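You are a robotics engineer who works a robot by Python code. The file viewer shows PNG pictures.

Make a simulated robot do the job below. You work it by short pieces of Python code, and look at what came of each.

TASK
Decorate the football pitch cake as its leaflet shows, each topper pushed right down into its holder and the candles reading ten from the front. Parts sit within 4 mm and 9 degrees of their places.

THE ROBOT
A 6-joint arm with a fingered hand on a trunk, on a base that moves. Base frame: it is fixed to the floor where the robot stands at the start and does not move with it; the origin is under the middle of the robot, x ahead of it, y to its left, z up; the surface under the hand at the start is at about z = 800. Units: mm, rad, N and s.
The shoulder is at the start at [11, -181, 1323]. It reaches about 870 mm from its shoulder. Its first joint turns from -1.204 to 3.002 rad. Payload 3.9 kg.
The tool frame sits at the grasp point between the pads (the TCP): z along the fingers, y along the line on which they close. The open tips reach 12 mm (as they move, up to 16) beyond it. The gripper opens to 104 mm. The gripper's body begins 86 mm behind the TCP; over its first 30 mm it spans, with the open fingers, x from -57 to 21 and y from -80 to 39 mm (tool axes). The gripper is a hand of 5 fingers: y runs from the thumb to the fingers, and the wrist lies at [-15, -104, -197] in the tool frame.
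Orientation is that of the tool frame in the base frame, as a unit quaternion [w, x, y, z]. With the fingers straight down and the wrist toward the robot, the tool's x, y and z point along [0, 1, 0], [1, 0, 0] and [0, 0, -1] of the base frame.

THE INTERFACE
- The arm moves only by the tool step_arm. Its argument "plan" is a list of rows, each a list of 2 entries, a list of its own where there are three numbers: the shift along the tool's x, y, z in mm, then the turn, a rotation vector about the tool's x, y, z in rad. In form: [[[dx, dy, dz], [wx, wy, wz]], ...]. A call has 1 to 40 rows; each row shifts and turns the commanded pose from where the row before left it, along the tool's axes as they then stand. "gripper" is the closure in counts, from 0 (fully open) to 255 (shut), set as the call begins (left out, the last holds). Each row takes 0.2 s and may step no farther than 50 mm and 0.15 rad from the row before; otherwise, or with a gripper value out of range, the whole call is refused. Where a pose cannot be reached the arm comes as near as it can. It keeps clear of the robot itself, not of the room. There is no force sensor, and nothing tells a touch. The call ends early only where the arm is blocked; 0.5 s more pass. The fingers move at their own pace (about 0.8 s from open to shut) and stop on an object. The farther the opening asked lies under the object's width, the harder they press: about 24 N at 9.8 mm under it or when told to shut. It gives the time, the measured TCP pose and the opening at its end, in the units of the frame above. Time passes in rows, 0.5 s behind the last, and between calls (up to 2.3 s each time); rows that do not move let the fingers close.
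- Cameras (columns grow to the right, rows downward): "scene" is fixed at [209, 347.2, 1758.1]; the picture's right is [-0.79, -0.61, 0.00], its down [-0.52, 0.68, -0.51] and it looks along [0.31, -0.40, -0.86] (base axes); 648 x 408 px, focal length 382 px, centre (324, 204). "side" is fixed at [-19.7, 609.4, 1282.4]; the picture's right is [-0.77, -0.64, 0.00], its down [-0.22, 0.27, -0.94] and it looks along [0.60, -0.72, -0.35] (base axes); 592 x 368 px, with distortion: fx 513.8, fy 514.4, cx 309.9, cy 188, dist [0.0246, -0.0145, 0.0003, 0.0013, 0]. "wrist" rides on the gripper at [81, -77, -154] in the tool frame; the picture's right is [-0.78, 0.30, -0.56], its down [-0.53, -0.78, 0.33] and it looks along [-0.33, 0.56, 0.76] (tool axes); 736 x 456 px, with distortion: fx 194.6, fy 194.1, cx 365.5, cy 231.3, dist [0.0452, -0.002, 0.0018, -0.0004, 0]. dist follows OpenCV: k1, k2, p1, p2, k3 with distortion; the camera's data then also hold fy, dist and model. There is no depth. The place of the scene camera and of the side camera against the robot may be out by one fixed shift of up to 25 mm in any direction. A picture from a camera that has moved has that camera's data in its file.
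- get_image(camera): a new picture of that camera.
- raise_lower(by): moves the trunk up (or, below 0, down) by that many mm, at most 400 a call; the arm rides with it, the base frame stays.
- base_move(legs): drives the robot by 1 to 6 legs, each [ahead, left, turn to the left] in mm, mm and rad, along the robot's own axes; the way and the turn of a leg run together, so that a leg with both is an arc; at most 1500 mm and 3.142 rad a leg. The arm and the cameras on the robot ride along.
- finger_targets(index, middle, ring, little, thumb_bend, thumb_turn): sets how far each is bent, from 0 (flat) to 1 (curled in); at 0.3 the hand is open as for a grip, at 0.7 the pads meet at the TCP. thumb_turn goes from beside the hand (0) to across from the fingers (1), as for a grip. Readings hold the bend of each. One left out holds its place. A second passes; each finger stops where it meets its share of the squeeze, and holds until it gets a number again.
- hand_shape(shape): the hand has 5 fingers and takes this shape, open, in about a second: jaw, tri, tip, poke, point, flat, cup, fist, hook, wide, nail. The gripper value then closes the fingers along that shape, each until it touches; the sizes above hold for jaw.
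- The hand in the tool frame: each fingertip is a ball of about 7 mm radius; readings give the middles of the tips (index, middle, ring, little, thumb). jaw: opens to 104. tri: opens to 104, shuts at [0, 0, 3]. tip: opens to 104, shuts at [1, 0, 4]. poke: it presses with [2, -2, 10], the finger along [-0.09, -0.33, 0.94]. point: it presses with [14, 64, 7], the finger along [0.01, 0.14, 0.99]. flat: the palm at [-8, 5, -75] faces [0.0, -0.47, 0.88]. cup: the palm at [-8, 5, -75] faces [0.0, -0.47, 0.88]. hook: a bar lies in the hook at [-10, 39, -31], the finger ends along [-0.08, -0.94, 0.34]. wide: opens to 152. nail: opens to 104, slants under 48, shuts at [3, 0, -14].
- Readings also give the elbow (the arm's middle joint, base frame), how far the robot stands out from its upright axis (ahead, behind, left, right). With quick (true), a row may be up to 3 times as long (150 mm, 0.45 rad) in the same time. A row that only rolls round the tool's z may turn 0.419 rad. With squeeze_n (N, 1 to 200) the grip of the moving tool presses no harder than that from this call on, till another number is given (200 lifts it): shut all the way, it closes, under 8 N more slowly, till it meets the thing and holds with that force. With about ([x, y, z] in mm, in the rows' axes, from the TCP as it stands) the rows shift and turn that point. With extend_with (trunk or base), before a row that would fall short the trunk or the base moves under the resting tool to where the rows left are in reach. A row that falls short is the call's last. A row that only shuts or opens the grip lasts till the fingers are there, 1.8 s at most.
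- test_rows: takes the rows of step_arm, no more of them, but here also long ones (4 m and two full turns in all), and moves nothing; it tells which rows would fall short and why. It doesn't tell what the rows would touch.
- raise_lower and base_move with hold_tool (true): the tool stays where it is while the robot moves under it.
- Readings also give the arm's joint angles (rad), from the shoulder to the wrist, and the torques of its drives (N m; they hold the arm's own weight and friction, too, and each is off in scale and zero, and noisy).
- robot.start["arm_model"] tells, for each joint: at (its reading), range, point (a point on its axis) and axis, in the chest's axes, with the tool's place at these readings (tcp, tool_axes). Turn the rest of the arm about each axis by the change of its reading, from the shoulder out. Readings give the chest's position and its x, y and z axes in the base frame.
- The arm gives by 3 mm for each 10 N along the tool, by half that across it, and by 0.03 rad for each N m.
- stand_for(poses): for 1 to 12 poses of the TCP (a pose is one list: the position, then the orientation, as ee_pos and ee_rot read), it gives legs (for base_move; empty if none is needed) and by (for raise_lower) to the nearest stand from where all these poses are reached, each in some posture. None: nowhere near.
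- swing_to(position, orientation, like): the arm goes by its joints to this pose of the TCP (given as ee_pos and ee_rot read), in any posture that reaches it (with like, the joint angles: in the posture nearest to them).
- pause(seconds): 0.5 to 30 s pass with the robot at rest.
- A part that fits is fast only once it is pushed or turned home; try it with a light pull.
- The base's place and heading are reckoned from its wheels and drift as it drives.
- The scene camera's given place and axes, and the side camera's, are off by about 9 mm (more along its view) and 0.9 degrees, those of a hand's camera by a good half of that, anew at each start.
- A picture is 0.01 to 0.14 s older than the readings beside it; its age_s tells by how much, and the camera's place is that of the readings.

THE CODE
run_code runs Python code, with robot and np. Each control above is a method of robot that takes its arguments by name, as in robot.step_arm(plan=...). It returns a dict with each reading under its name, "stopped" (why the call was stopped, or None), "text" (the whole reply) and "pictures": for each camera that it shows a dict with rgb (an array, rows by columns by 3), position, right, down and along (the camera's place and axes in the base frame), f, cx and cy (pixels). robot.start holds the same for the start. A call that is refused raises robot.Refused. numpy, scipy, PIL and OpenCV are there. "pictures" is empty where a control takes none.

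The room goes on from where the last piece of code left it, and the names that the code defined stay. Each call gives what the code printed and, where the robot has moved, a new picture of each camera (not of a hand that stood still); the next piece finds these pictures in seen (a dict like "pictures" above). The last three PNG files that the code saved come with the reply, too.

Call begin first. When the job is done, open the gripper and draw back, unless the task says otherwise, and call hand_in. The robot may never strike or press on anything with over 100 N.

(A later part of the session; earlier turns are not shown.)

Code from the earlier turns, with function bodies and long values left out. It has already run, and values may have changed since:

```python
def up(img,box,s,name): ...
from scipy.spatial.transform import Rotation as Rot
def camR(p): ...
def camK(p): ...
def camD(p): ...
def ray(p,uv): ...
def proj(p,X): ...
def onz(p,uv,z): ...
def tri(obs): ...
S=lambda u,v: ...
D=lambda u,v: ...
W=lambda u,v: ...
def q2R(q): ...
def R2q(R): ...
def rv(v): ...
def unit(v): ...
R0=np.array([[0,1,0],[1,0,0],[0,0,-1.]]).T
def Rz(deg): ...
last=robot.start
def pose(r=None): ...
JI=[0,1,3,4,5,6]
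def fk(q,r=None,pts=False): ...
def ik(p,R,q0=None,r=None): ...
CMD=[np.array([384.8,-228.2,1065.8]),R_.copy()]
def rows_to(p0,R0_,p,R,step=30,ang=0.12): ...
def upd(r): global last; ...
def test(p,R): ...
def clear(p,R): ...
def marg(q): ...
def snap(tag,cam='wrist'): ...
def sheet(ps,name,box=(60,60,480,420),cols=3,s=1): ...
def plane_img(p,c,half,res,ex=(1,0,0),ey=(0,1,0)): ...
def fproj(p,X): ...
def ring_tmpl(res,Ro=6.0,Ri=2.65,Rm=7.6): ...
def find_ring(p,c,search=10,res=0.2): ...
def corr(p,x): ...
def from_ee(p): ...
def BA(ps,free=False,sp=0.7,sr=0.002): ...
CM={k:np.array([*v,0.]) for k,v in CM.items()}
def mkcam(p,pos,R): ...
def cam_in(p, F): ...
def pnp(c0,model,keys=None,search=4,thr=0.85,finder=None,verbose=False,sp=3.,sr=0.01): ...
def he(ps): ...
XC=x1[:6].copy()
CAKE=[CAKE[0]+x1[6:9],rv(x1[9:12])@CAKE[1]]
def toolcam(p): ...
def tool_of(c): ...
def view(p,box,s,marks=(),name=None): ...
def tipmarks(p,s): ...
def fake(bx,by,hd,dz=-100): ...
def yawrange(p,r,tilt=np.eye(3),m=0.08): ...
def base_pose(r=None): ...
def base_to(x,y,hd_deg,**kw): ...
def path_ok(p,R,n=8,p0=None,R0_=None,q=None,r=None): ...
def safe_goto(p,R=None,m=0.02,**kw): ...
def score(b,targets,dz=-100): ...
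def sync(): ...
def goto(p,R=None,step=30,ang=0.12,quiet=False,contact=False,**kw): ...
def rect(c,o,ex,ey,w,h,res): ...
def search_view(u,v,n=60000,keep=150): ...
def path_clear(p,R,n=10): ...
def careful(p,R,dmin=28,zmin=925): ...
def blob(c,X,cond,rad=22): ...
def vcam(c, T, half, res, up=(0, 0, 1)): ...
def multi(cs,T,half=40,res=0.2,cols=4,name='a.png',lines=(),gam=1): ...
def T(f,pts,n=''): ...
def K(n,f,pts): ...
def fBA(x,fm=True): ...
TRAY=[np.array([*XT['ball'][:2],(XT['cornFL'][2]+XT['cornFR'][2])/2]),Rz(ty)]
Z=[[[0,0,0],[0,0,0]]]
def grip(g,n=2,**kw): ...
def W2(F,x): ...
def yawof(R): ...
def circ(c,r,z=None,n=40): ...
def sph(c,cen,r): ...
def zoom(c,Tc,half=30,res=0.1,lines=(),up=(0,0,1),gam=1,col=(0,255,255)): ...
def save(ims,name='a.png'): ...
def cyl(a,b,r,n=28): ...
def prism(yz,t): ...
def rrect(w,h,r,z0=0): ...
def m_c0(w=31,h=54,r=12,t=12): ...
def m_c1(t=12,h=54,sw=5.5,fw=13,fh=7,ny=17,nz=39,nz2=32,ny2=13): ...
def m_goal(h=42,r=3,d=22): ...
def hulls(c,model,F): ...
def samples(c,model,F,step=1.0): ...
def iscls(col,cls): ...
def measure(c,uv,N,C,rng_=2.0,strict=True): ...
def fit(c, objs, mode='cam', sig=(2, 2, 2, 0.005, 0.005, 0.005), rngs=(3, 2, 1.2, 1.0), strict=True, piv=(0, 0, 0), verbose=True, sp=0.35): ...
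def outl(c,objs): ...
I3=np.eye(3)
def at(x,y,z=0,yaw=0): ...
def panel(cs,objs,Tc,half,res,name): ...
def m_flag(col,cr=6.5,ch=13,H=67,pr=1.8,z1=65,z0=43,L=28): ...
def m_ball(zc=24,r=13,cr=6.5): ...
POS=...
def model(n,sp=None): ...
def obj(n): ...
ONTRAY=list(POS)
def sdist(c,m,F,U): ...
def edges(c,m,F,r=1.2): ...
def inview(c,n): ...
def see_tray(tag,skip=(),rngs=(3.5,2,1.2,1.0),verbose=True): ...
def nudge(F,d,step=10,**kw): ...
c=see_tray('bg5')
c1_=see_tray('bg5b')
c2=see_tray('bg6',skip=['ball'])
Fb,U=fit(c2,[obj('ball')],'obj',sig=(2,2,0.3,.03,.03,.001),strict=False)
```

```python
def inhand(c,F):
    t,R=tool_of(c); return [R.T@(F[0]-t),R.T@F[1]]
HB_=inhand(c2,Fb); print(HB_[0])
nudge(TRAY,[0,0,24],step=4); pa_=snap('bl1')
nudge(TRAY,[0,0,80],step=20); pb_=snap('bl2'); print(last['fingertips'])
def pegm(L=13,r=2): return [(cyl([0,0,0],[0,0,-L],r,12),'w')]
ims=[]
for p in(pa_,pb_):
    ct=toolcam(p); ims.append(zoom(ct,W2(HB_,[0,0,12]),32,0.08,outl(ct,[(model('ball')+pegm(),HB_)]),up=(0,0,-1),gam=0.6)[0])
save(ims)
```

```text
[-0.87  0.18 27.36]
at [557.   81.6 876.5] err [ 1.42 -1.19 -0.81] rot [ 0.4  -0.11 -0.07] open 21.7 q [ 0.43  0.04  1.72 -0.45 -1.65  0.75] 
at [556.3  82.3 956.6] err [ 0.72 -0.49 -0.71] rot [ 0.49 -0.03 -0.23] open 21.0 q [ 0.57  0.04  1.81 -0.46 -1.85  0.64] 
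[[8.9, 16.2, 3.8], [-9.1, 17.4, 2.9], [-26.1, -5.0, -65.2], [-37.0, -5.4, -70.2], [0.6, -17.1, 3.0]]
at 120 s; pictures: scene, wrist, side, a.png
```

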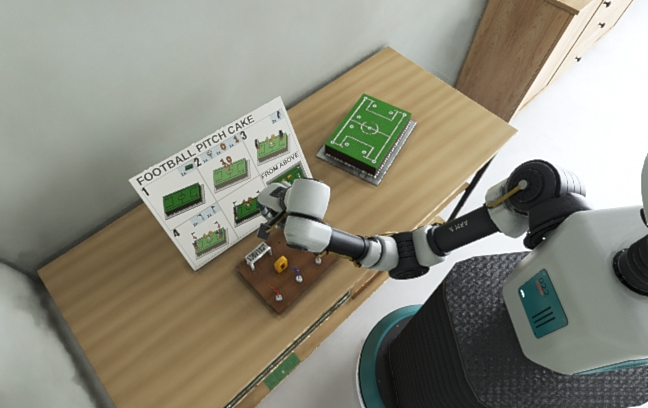

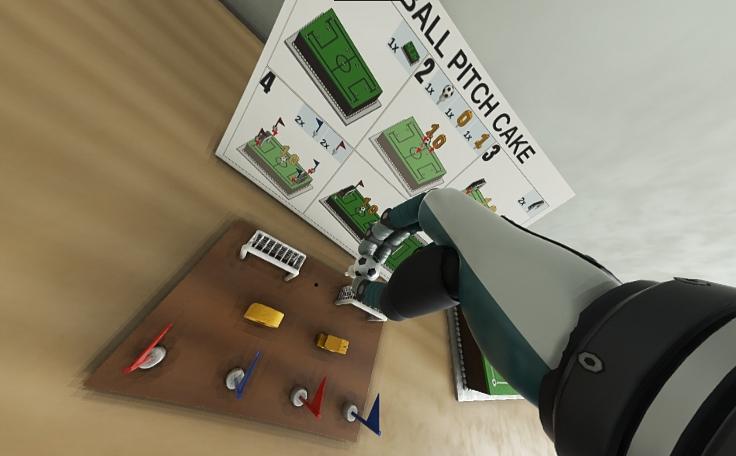

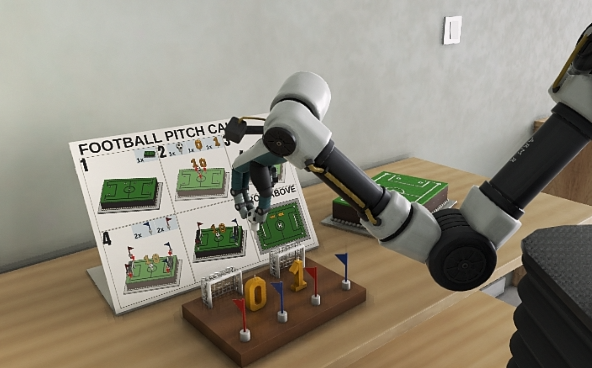

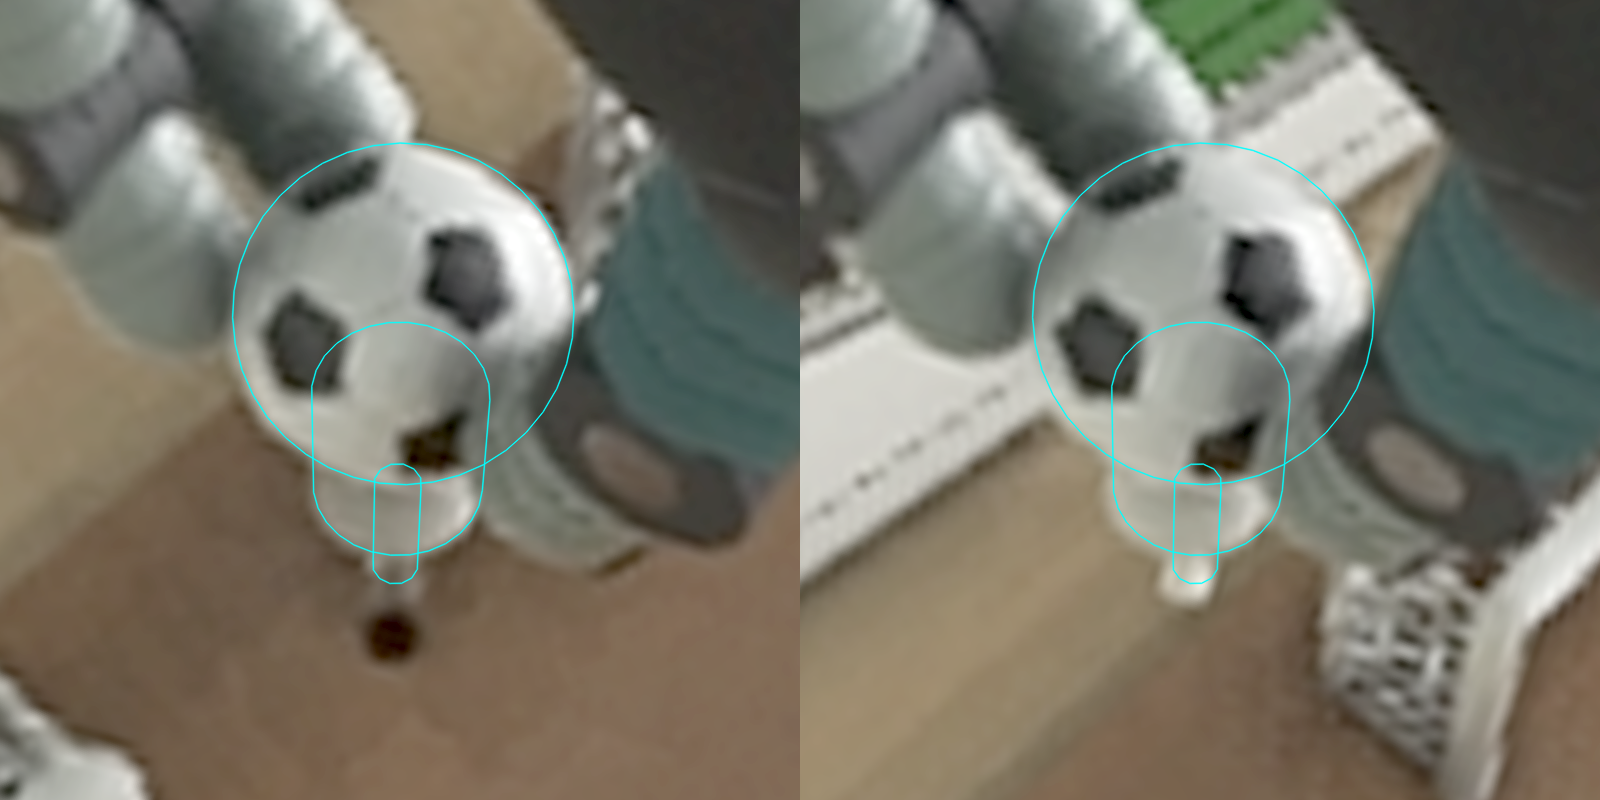

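```python
ONTRAY.remove('ball')
def carry(z=1020,yaw=-10,rel=(450,-380)):
    b=base_pose(); Rb=Rz(np.degrees(b[2])); return safe_goto(Rb@[*rel,0]+[b[0],b[1],z],Rb@Rz(yaw)@R0,step=25,ang=0.1)
def best_stand(targets,xy=((-40,-30),(-20,-80),(-30,-150),(-70,-100),(-40,-220)),hds=range(-30,61,10),n=6):
    return sorted([(score((bx,by,hd),targets),bx,by,hd) for bx,by in xy for hd in hds],reverse=True)[:n]
carry()
tg=[(W2(CAKE,CM[k]+[0,0,z]),CAKE[1]@R0) for k,z in(('C',25),('C',110),('C1',45),('C0',45),('C0',120))]
print(best_stand(tg,hds=range(-10,21,10),n=10))
```

```text
at [ 549.5   -1.4 1017.2] err [ 1.09 -0.71 -2.8 ] rot [ 0.31  0.09 -0.3 ] open 21.4 q [ 0.28  0.96  2.24  0.76 -1.64  0.67] 
[(0.6, -40, -30, 20), (0.57, -70, -100, 20), (0.54, -40, -30, 10), (0.49, -30, -150, 20), (0.45, -20, -80, 10), (0.44, -40, -30, 0), (0.44, -70, -100, 0), (0.43, -40, -30, -10), (0.43, -70, -100, 10), (0.42, -20, -80, 20)]
at 122 s; pictures: scene, wrist, side
```

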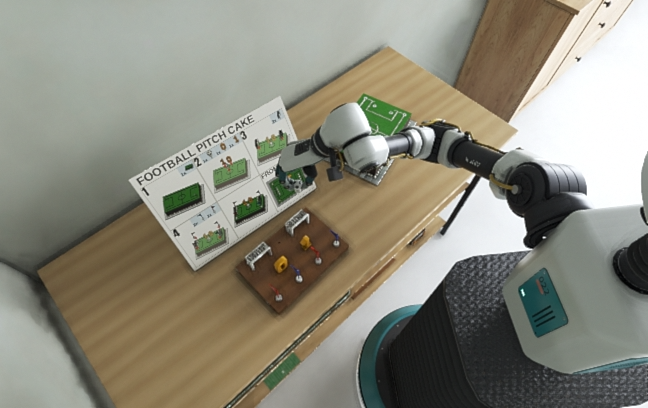

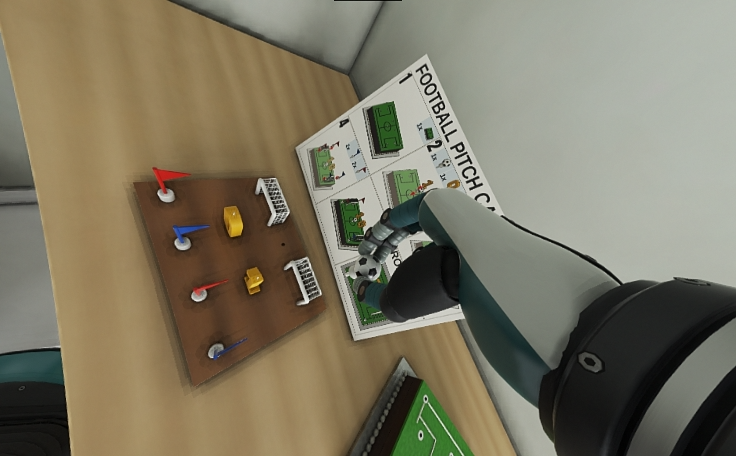

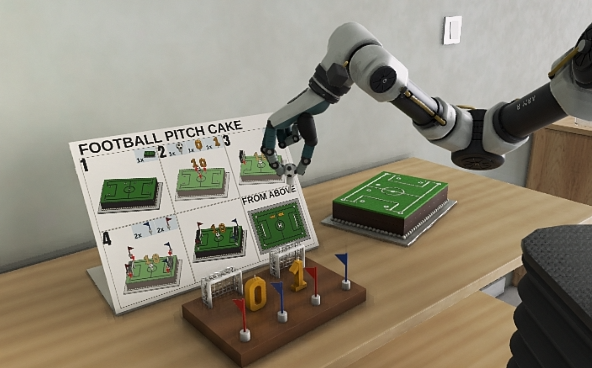

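```python
def turn_to(hd,x=None,y=None):
    b=base_pose(); r=base_to(b[0] if x is None else x,b[1] if y is None else y,hd); sync(); return r
FREE=list(CM)
def see_cake(tag,search=5,update=False,verbose=True):
    p=snap(tag); cw=corr(p,XC); c,rms,n=pnp(cam_in(cw,CAKE),CM,FREE,search=search,verbose=verbose,sp=3 if search<6 else 10,sr=0.006 if search<6 else 0.02)
    if update:
        R=Rz(yawof(camR(cw)@camR(c).T)); CAKE[1]=R; o=cw['position']-R@c['position']; CAKE[0]=np.array([o[0],o[1],CAKE[0][2]]); print('cake',o,yawof(R))
    t,R=tool_of(c)
    if verbose: print('tool in cake',t,'yaw %.2f'%yawof(R@R0.T),'z axis',R[:,2]*57.3)
    return c
turn_to(15)
safe_goto(W2(CAKE,[0,0,150]),CAKE[1]@R0,step=25,ang=0.1)
safe_goto(W2(CAKE,[0,0,85]),step=20)
c=see_cake('k1',search=12,update=True)
ct=toolcam(c); save([zoom(ct,W2(HB_,[0,0,12]),32,0.064,outl(ct,[(model('ball')+pegm(15.5),HB_)]),up=(0,0,-1),gam=0.7)[0]])
```

```text
base [-41.7 -27.9] 14.32394487827058 tcp [ 493.7 -280.7 1016.8] cmd diff [ 5.38  4.05 -3.2 ] [ 0.41 -0.07  0.13]
at [ 571.6 -392.1 1006.8] err [ 0.65  1.54 -0.11] rot [-0.24 -0.09  0.36] open 20.5 q [ 0.4   1.04  1.78  0.9  -1.41  0.32] 
at [ 571.8 -393.7  942.1] err [ 0.85 -0.06  0.19] rot [-0.24 -0.09  0.36] open 20.5 q [ 0.28  0.99  1.74  0.83 -1.28  0.3 ] 
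pnp n 8 ['FL', 'BL', 'FR', 'GLF', 'GLB', 'GRF', 'C', 'C1'] rms 0.038 shift [-1.72 -1.29  0.62]
cake [ 572.75 -391.95  856.29] 5.652307755234794
tool in cake [ 0.2  -1.84 86.15] yaw 0.19 z axis [ -0.13  -0.18 -57.3 ]
at 128 s; pictures: scene, wrist, side, a.png
```

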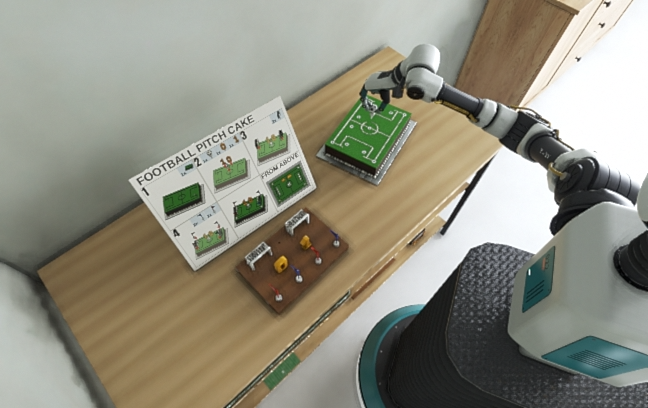

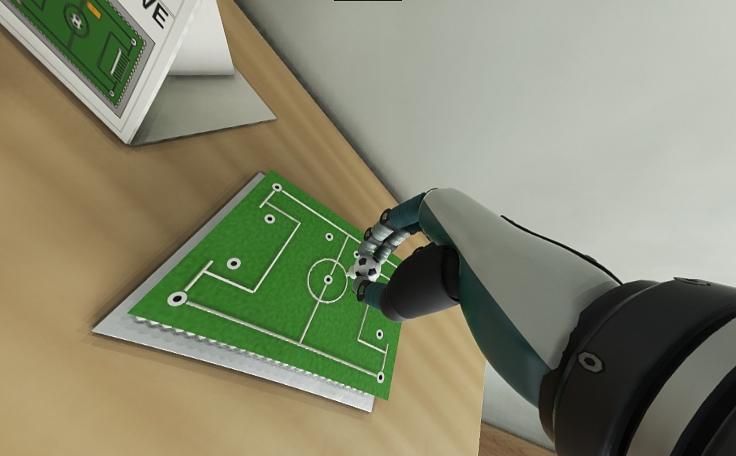

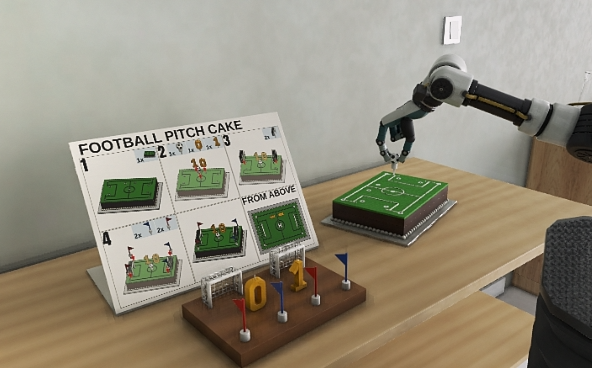

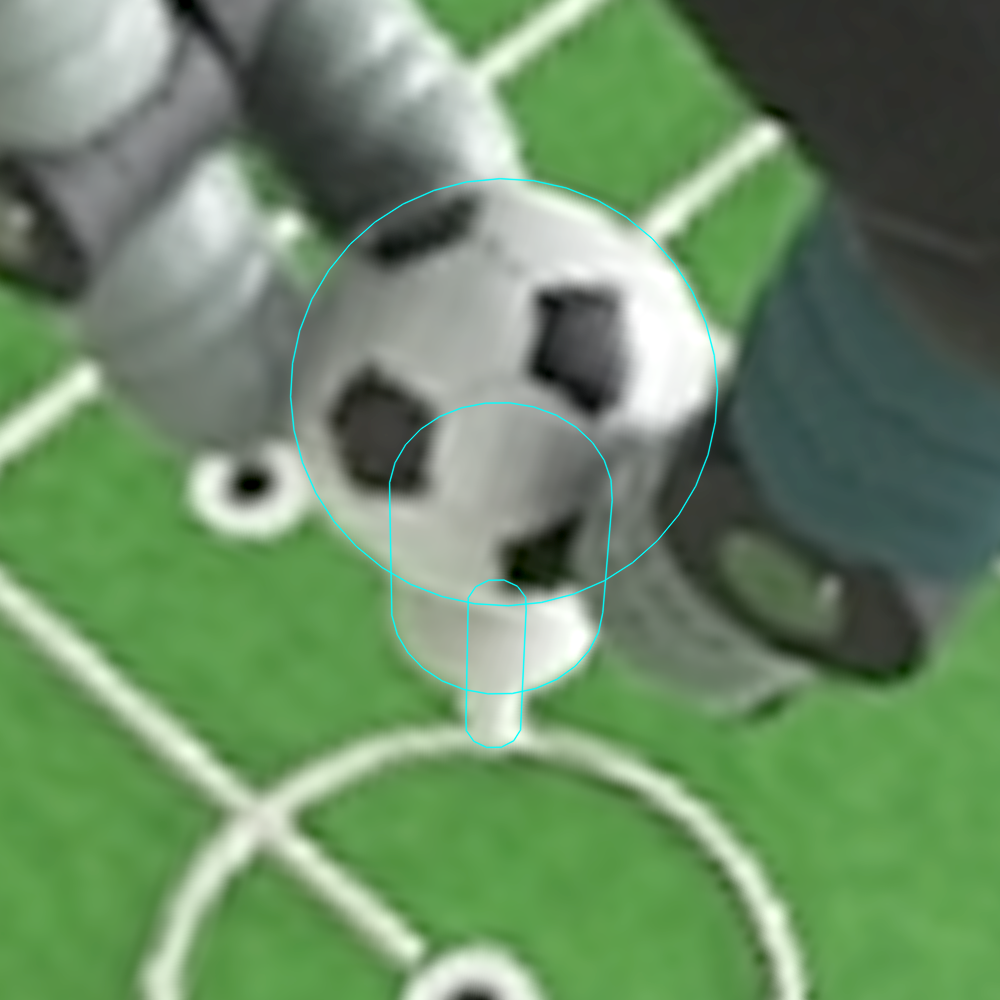

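```python
PEG=16
def objpose(c,H):
    t,R=tool_of(c); return [t+R@H[0],R@H[1]]
def report(c,H,tgt,pegs=((0,0),)):
    F=objpose(c,H); e=np.degrees(Rot.from_matrix(F[1]@tgt[1].T).as_rotvec())
    print('  base',F[0]-tgt[0],'tips',[W2(F,[*p,-PEG])-W2(tgt,[*p,0]) for p in pegs],'rot',e); return F
def align(c,H,tgt,ztip,rot=True,step=10,gain=1,ref=-PEG):
    F=objpose(c,H); tip=W2(F,[0,0,ref]); want=tgt[0]+[0,0,ztip]
    dR=tgt[1]@F[1].T if rot else I3; t,R=tool_of(c)
    tn=want+dR@(t-tip); d=(tn-t)*[gain,gain,1]
    return goto(CMD[0]+CAKE[1]@d,CAKE[1]@dR@CAKE[1].T@CMD[1],step=step,ang=0.06,quiet=True)
def refit(c,n,H,sig=(1,1,0.3,.02,.02,.02),piv=(0,0,20),peg=False,**kw):
    Hn,U=fit(toolcam(c),[(model(n)+(pegm(PEG,2.1) if peg else[]),H)],'obj',sig=sig,piv=piv,rngs=kw.pop('rngs',(1.5,1.0)),**kw); return Hn
def show(c,n,H,tgt,half=32,res=0.064,zc=12,pegs=((0,0),),gam=0.75):
    F=objpose(c,H); pm=[(cyl([*p,0],[*p,-PEG],2,12),'w') for p in pegs]
    return zoom(c,W2(F,[0,0,zc]),half,res,outl(c,[(model(n)+pm,F)])+[circ(W2(tgt,[*p,0]),r) for p in pegs for r in(2.65,6)],gam=gam)[0]
TG=at(0,0)
align(c,HB_,TG,10,rot=False); c=see_cake('k2'); report(c,HB_,TG)
H2=refit(c,'ball',HB_,sig=(1,1,.3,.02,.02,.001),peg=True); report(c,H2,TG)
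save([show(c,'ball',H2,TG)])
```

```text
pnp n 8 ['FL', 'BL', 'FR', 'GLF', 'GLB', 'GRF', 'C', 'C1'] rms 0.059 shift [ 0.97 -1.5  -0.46]
tool in cake [-0.62  0.82 53.3 ] yaw 0.20 z axis [ -0.06  -0.28 -57.3 ]
  base [-0.47 -0.18 25.95] tips [array([-0.43,  0.12,  9.95])] rot [ 1.05 -0.16  0.39]
fit n 48 mad 0.11 d [ 0.24 -0.15  0.07] [ 0.02  0.23 -0.  ] bias -0.06
  base [-0.63  0.14 25.88] tips [array([-0.6 ,  0.5 ,  9.88])] rot [ 1.28 -0.14  0.38]
at 129 s; pictures: scene, wrist, side, a.png
```

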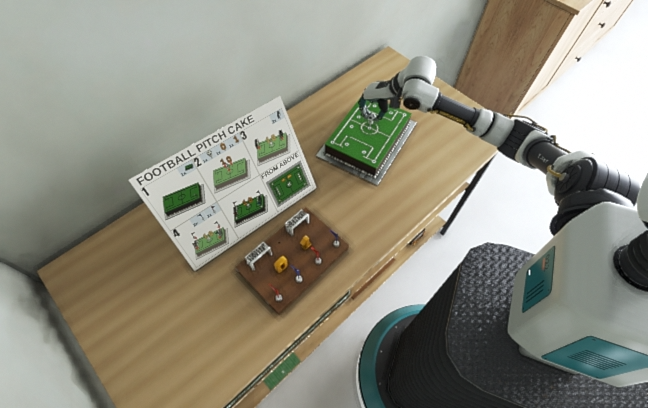

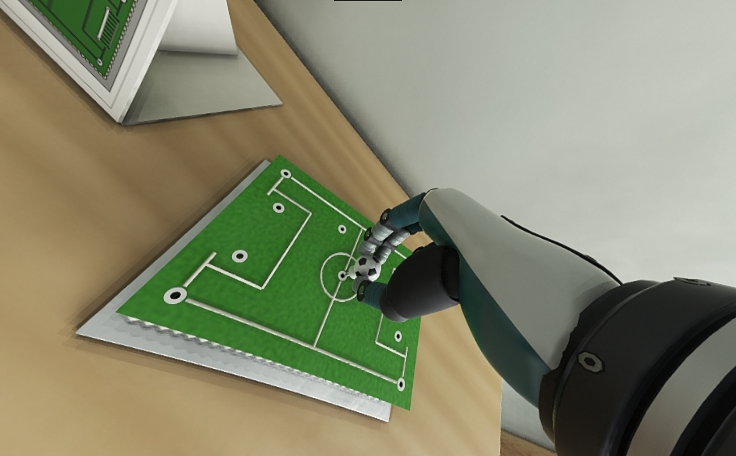

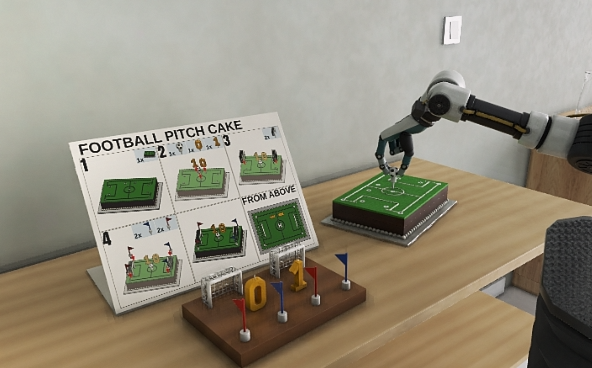

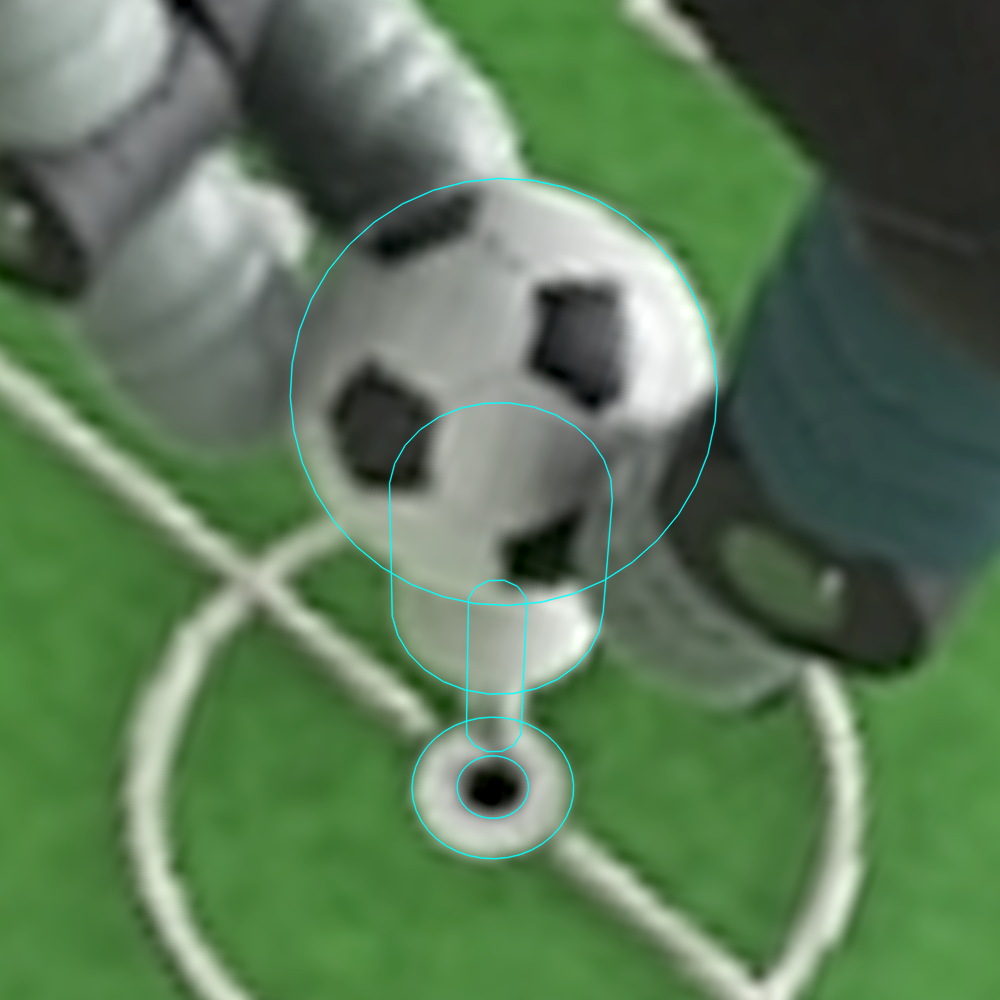

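```python
FREE.remove('C'); HB_=H2
align(c,HB_,TG,3,rot=False); c=see_cake('k3'); report(c,HB_,TG); ims=[show(c,'ball',HB_,TG,res=0.1,half=28)]
align(c,HB_,TG,1.5,rot=False); c=see_cake('k4'); report(c,HB_,TG); ims+=[show(c,'ball',HB_,TG,res=0.1,half=28)]
align(c,HB_,TG,-4,rot=False,step=2); c=see_cake('k5'); report(c,HB_,TG); ims+=[show(c,'ball',HB_,TG,res=0.1,half=28)]
print(last['joint torques'],last['fingertips'])
save(ims)
```

```text
pnp n 7 ['FL', 'BL', 'FR', 'GLF', 'GLB', 'GRF', 'C1'] rms 0.038 shift [1.28 0.14 0.81]
tool in cake [ 0.41 -0.17 46.92] yaw 0.15 z axis [ -0.08  -0.26 -57.3 ]
  base [ 0.39 -0.84 19.5 ] tips [array([ 0.42, -0.48,  3.5 ])] rot [ 1.29 -0.12  0.34]
pnp n 7 ['FL', 'BL', 'FR', 'GLF', 'GLB', 'GRF', 'C1'] rms 0.043 shift [ 0.42 -0.58 -0.61]
tool in cake [ 0.02  1.04 45.04] yaw 0.15 z axis [  0.05  -0.37 -57.3 ]
  base [ 0.07  0.31 17.61] tips [array([0.14, 0.64, 1.61])] rot [ 1.18 -0.25  0.34]
pnp n 7 ['FL', 'BL', 'FR', 'GLF', 'GLB', 'GRF', 'C1'] rms 0.049 shift [ 0.88 -0.73  0.05]
tool in cake [-0.05  0.23 39.82] yaw 0.17 z axis [ -0.02  -0.31 -57.3 ]
  base [-0.04 -0.47 12.39] tips [array([ 0.01, -0.12, -3.6 ])] rot [ 1.24 -0.18  0.36]
[13.0, 7.65, -0.38, 4.63, -0.91, 1.08, -0.16] [[8.9, 16.2, 3.8], [-9.1, 17.4, 2.9], [-26.1, -5.0, -65.2], [-37.0, -5.4, -70.2], [1.8, -16.9, 3.5]]
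at 131 s; pictures: scene, wrist, side, a.png
```

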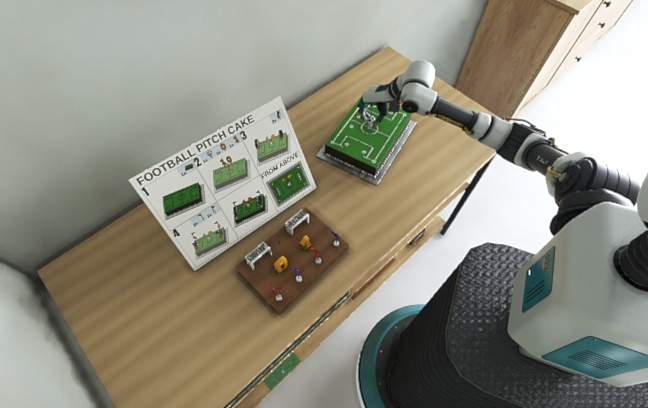

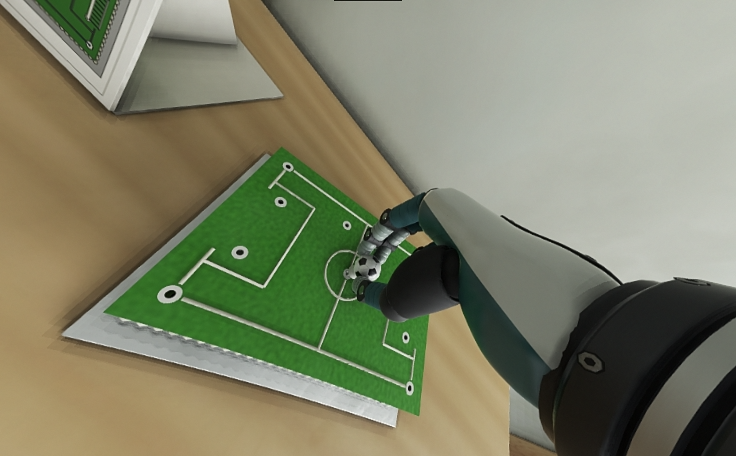

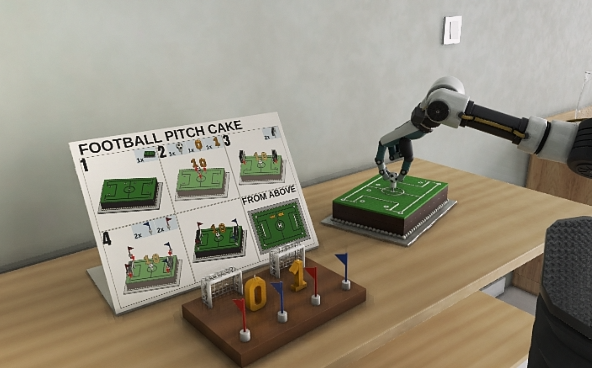

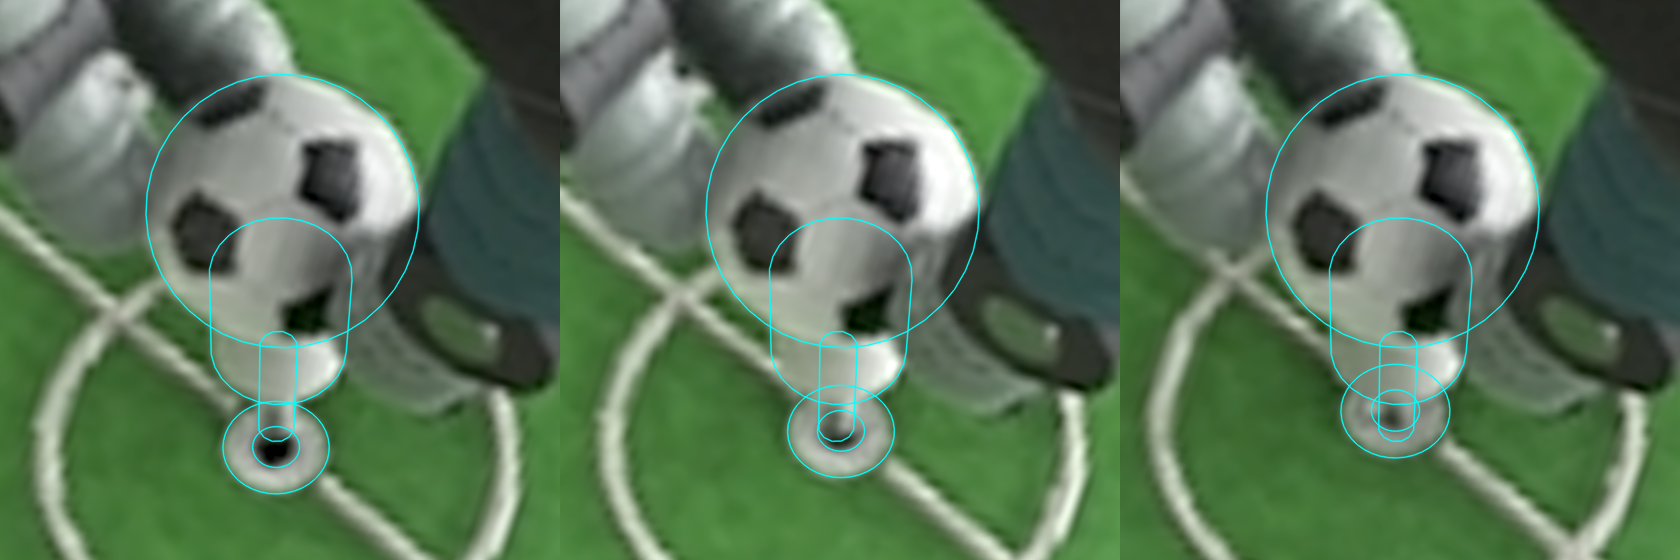

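```python
ims=[]
for dz in(-4,-4,-3,-2.5):
    nudge(CAKE,[0,0,dz],step=2,quiet=True,contact=True); c=see_cake('k6',verbose=False); F=report(c,HB_,TG)
    print('cmd z',CMD[0][2]-CAKE[0][2],'tool',tool_of(c)[0],last['joint torques'],last['opening'],last['fingertips'][0],last['fingertips'][4]); ims+=[show(c,'ball',HB_,TG,res=0.12,half=26)]
save(ims)
```

```text
base [ 0.22 -0.53  7.46] tips [array([ 0.24, -0.18, -8.54])] rot [ 1.26 -0.1   0.36]
cmd z 33.70810718600205 tool [ 0.25  0.16 34.88] [14.74, 7.74, -0.51, 4.79, -0.92, 1.17, -0.15] 20.7 [8.4, 15.0, 3.0] [1.8, -16.9, 3.5]
  base [-0.25 -0.66  3.14] tips [array([ -0.19,  -0.32, -12.86])] rot [ 1.21 -0.21  0.36]
cmd z 29.708107186002053 tool [-0.27  0.05 30.56] [14.45, 7.7, -0.58, 4.93, -0.93, 0.99, -0.15] 20.7 [8.4, 15.0, 3.0] [1.8, -16.9, 3.5]
  base [ 0.13 -0.76  1.2 ] tips [array([  0.2 ,  -0.42, -14.8 ])] rot [ 1.19 -0.24  0.36]
cmd z 26.708107186002053 tool [ 0.09 -0.03 28.63] [13.88, 7.28, -0.59, 5.29, -0.94, 0.94, -0.12] 20.7 [8.4, 15.0, 3.0] [1.8, -16.9, 3.5]
  base [ 0.12 -0.47  0.64] tips [array([  0.19,  -0.13, -15.36])] rot [ 1.22 -0.26  0.38]
cmd z 24.208107186002053 tool [ 0.07  0.23 28.07] [12.11, 7.09, -0.47, 3.88, -0.86, 0.52, -0.21] 20.7 [8.4, 15.0, 3.0] [1.8, -16.9, 3.5]
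at 134 s; pictures: scene, wrist, side, a.png
```

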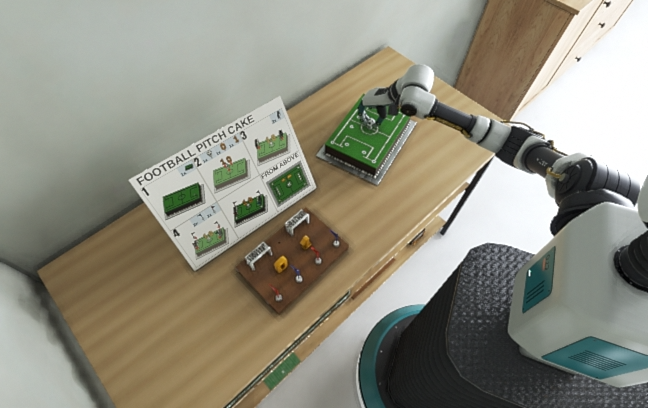

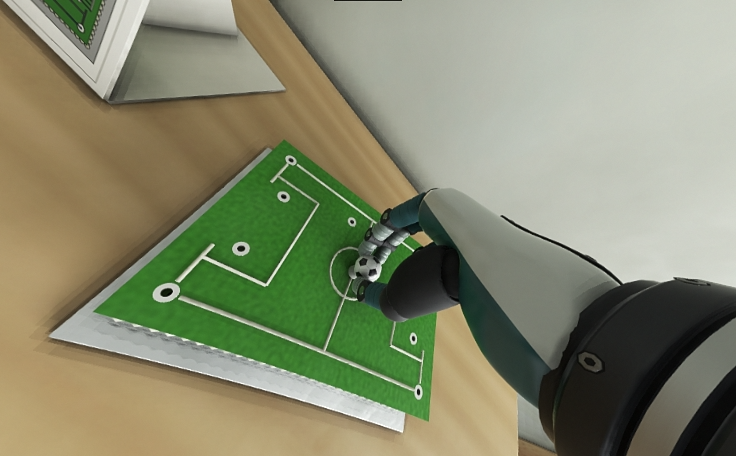

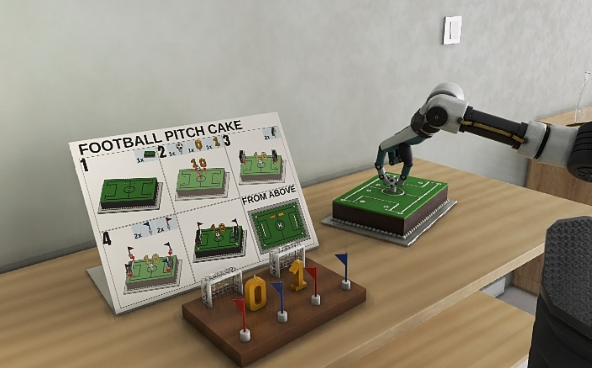

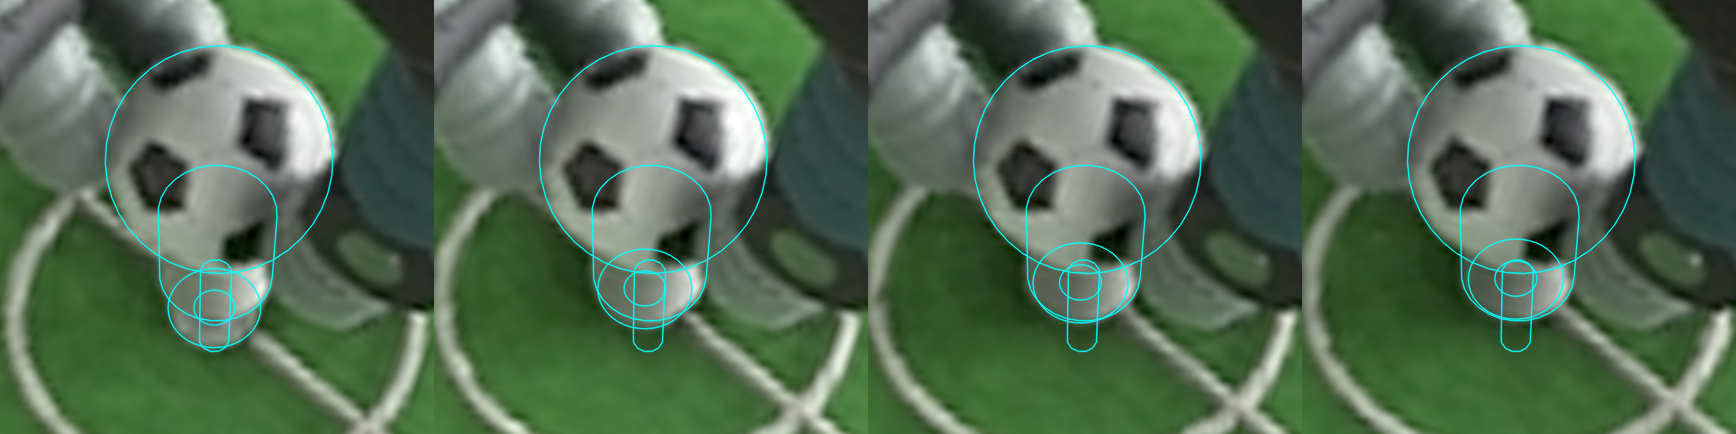

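```python
def stat(H,tgt,tag='s',n=None):
    c=see_cake(tag,verbose=False); F=objpose(c,H)
    print('cmd z %.1f'%(CMD[0][2]-CAKE[0][2]),'tool',tool_of(c)[0],'base',F[0]-tgt[0],'tq',np.array(last['joint torques'])[JI],'open',last['opening']); return c
ims=[]
upd(robot.step_arm(plan=Z*2,gripper=255,squeeze_n=18)); c=stat(HB_,TG)
for dz in(-2,-2):
    nudge(CAKE,[0,0,dz],step=1,quiet=True,contact=True); c=stat(HB_,TG); ims+=[show(c,'ball',HB_,TG,res=0.12,half=26)]
for dz in(6.5,2,2):
    nudge(CAKE,[0,0,dz],step=2,quiet=True,contact=True); c=stat(HB_,TG); ims+=[show(c,'ball',HB_,TG,res=0.12,half=26)]
save(ims[1:])
```

```text
cmd z 24.2 tool [ 0.07  0.21 27.97] base [ 0.13 -0.51  0.54] tq [11.29  7.37  4.35 -0.84  0.59 -0.16] open 19.7
cmd z 22.2 tool [ 0.16  0.64 27.51] base [ 0.29 -0.07  0.09] tq [10.37  6.58  3.24 -0.79  0.01 -0.26] open 19.3
cmd z 20.2 tool [-0.01  0.56 27.45] base [ 0.15 -0.17  0.03] tq [ 7.95  6.13  2.52 -0.75 -0.14 -0.3 ] open 19.3
cmd z 26.7 tool [ 0.18  0.31 27.96] base [ 0.19 -0.4   0.53] tq [12.6   8.21  4.85 -0.8   0.72 -0.1 ] open 19.3
cmd z 28.7 tool [-0.53  0.38 30.26] base [-0.51 -0.34  2.84] tq [12.8   8.03  5.1  -0.78  1.09 -0.1 ] open 19.1
cmd z 30.7 tool [-0.31  0.31 32.57] base [-0.28 -0.4   5.15] tq [14.2   7.99  4.99 -0.85  0.9  -0.11] open 19.1
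at 138 s; pictures: scene, wrist, side, a.png
```

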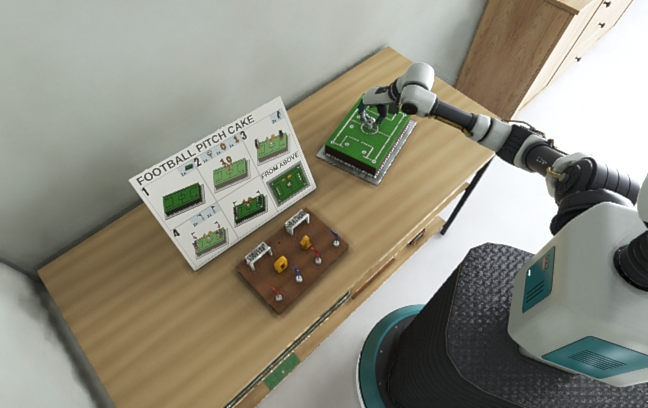

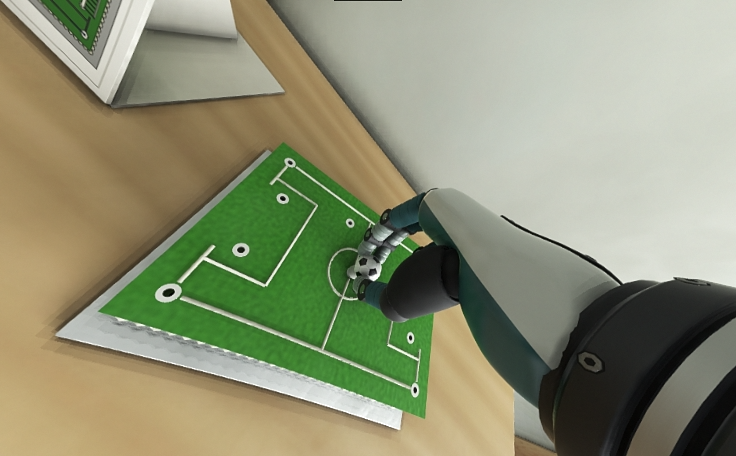

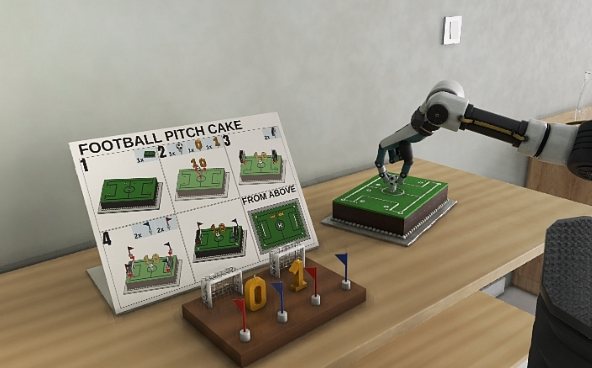

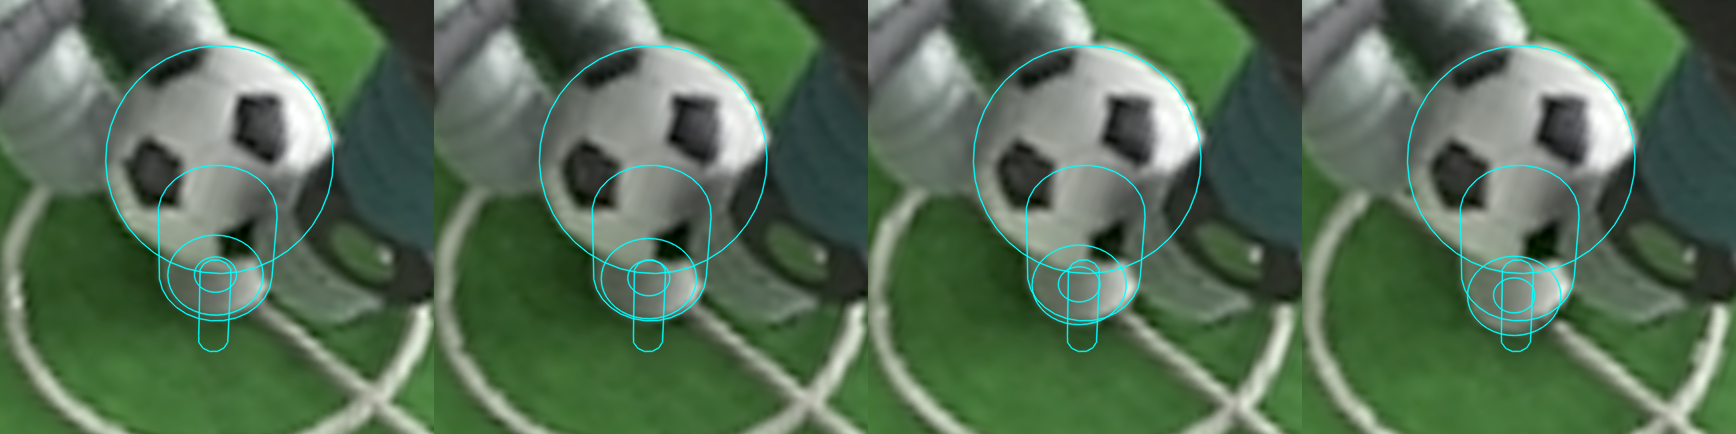

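```python
upd(robot.step_arm(plan=Z,gripper=255,squeeze_n=24))
ims=[]
for dz in(-8,-3,-3,-2):
    nudge(CAKE,[0,0,dz],step=2,quiet=True,contact=True); c=stat(HB_,TG)
ims+=[show(c,'ball',HB_,TG,res=0.1,half=26)]
for dz in(10,2,2):
    nudge(CAKE,[0,0,dz],step=2,quiet=True,contact=True); c=stat(HB_,TG); ims+=[show(c,'ball',HB_,TG,res=0.1,half=26)]
save([ims[0],ims[1],ims[3]])
```

```text
cmd z 22.7 tool [-0.1   0.43 27.89] base [ 0.04 -0.29  0.47] tq [10.94  6.86  3.18 -0.94 -0.04 -0.3 ] open 17.6
cmd z 19.7 tool [ 0.06  0.71 27.48] base [ 0.26 -0.02  0.06] tq [ 7.43  6.38  2.35 -0.81 -0.28 -0.32] open 17.6
cmd z 16.7 tool [ 0.05  1.09 27.  ] base [ 0.3   0.33 -0.43] tq [ 5.81  5.25  1.13 -0.56 -0.92 -0.38] open 18.0
cmd z 14.7 tool [ 0.17  1.2  26.73] base [ 0.47  0.41 -0.69] tq [ 3.88  4.68  0.85 -0.39 -1.21 -0.37] open 18.2
cmd z 24.7 tool [ 0.14  0.62 27.76] base [ 0.23 -0.1   0.34] tq [10.86  8.    4.13 -0.86  0.46 -0.16] open 18.1
cmd z 26.7 tool [ 0.34  0.64 27.95] base [ 0.36 -0.06  0.52] tq [12.63  8.23  4.88 -0.87  0.76 -0.1 ] open 17.9
cmd z 28.7 tool [-0.02  0.81 29.88] base [0.   0.09 2.46] tq [12.83  8.25  5.24 -0.83  1.07 -0.09] open 17.8
at 144 s; pictures: scene, wrist, side, a.png
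```

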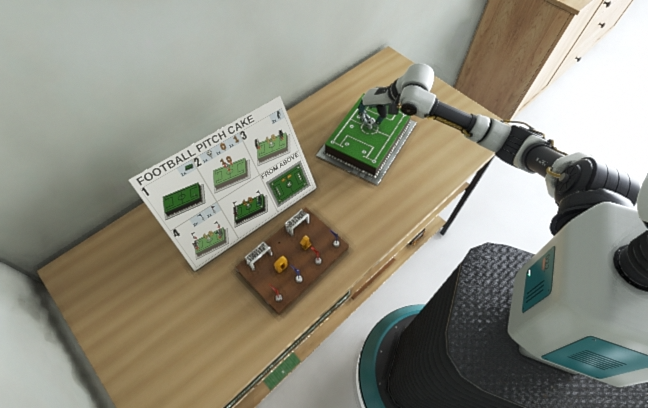

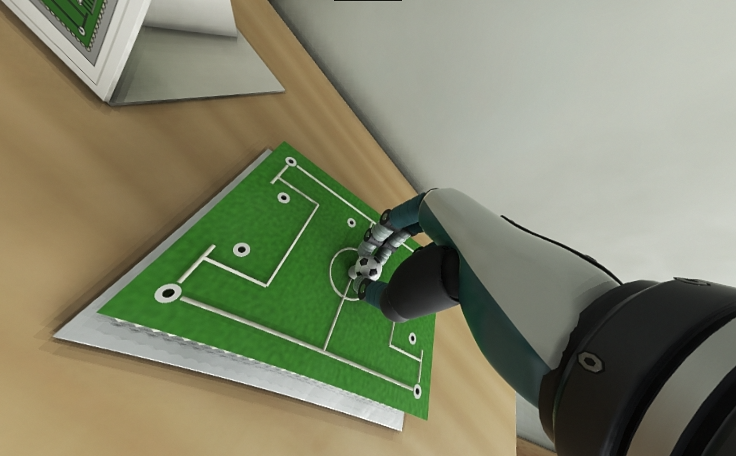

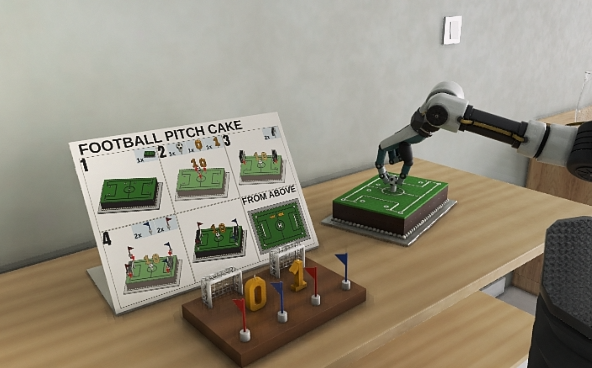

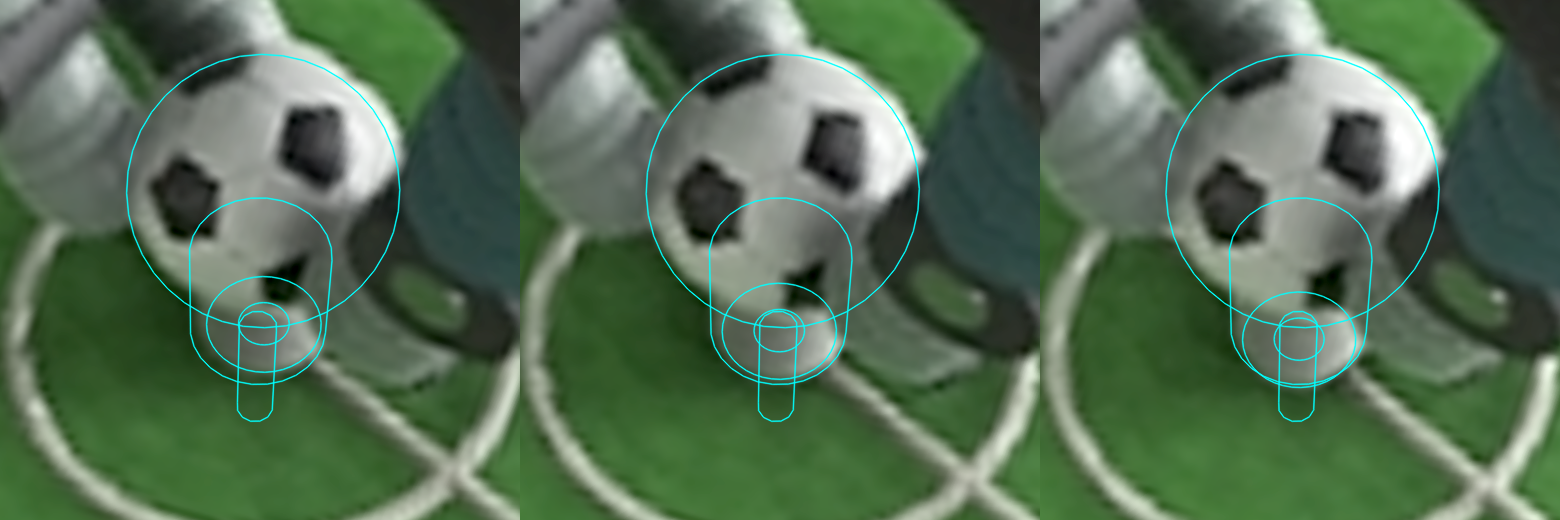

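```python
nudge(CAKE,[0,0,-3.5],step=2,quiet=True,contact=True); c=stat(HB_,TG)
upd(robot.step_arm(plan=Z*2,gripper=255,squeeze_n=6))
grip(160,n=3)
nudge(CAKE,[0,0,50],step=10)
c=see_cake('bdone'); F,U=fit(c,[(model('ball'),at(0,0,0))],'obj',sig=(1,1,1,.03,.03,.001),rngs=(1.5,1)); print(F[0])
ims=[zoom(c,[0,0,18],28,0.08,outl(c,[(model('ball'),at(0,0,0))]),gam=.8)[0]]
safe_goto(W2(CAKE,[40,-60,80]),step=20)
c=see_cake('bdone2'); F,U=fit(c,[(model('ball'),at(0,0,0))],'obj',sig=(1,1,1,.03,.03,.001),rngs=(1.5,1)); print(F[0])
ims+=[zoom(c,[0,0,18],28,0.08,outl(c,[(model('ball'),at(0,0,0))]),gam=.8)[0]]; save(ims)
```

```text
cmd z 25.2 tool [-0.2   1.15 27.84] base [-0.15  0.45  0.42] tq [12.17  7.98  4.49 -0.75  0.74 -0.11] open 17.6
open 38.7 tips [[9.3, 26.0, 3.5], [-7.7, 26.9, 4.5], [-24.7, -7.2, -55.8], [-36.0, -8.2, -61.9], [-0.7, -28.3, 2.7]] bend [0.55, 0.55, 0.95, 0.97, 0.55, 1.0]
at [ 571.  -391.7  933.3] err [0.54 0.17 1.18] rot [-0.4  -0.1   0.27] open 38.7 q [ 0.27  0.97  1.74  0.81 -1.27  0.3 ] 
pnp n 8 ['FL', 'BL', 'FR', 'GLF', 'GLB', 'GRF', 'C1', 'C0'] rms 0.046 shift [-0.23  0.97 -0.21]
tool in cake [-0.39  0.95 77.43] yaw 0.14 z axis [  0.01  -0.41 -57.3 ]
fit n 59 mad 0.14 d [-0.72 -0.79  0.08] [ 0.07  0.58 -0.  ] bias -0.01
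[-0.72 -0.79  0.08]
at [ 619.5 -446.7  937. ] err [1.03 1.02 0.09] rot [-0.17  0.15  0.27] open 38.7 q [ 0.55  0.87  1.38  0.8  -1.3  -0.01] 
pnp n 8 ['BL', 'FR', 'BR', 'GLF', 'GLB', 'GRF', 'C1', 'C0'] rms 0.065 shift [0.39 0.08 0.07]
tool in cake [ 42.1  -58.61  81.21] yaw 0.28 z axis [ -0.13  -0.11 -57.3 ]
fit n 86 mad 0.14 d [-0.42 -0.63  0.02] [ 0.7  -0.45  0.  ] bias 0.03
[-0.42 -0.63  0.02]
at 150 s; pictures: scene, wrist, side, a.png
```

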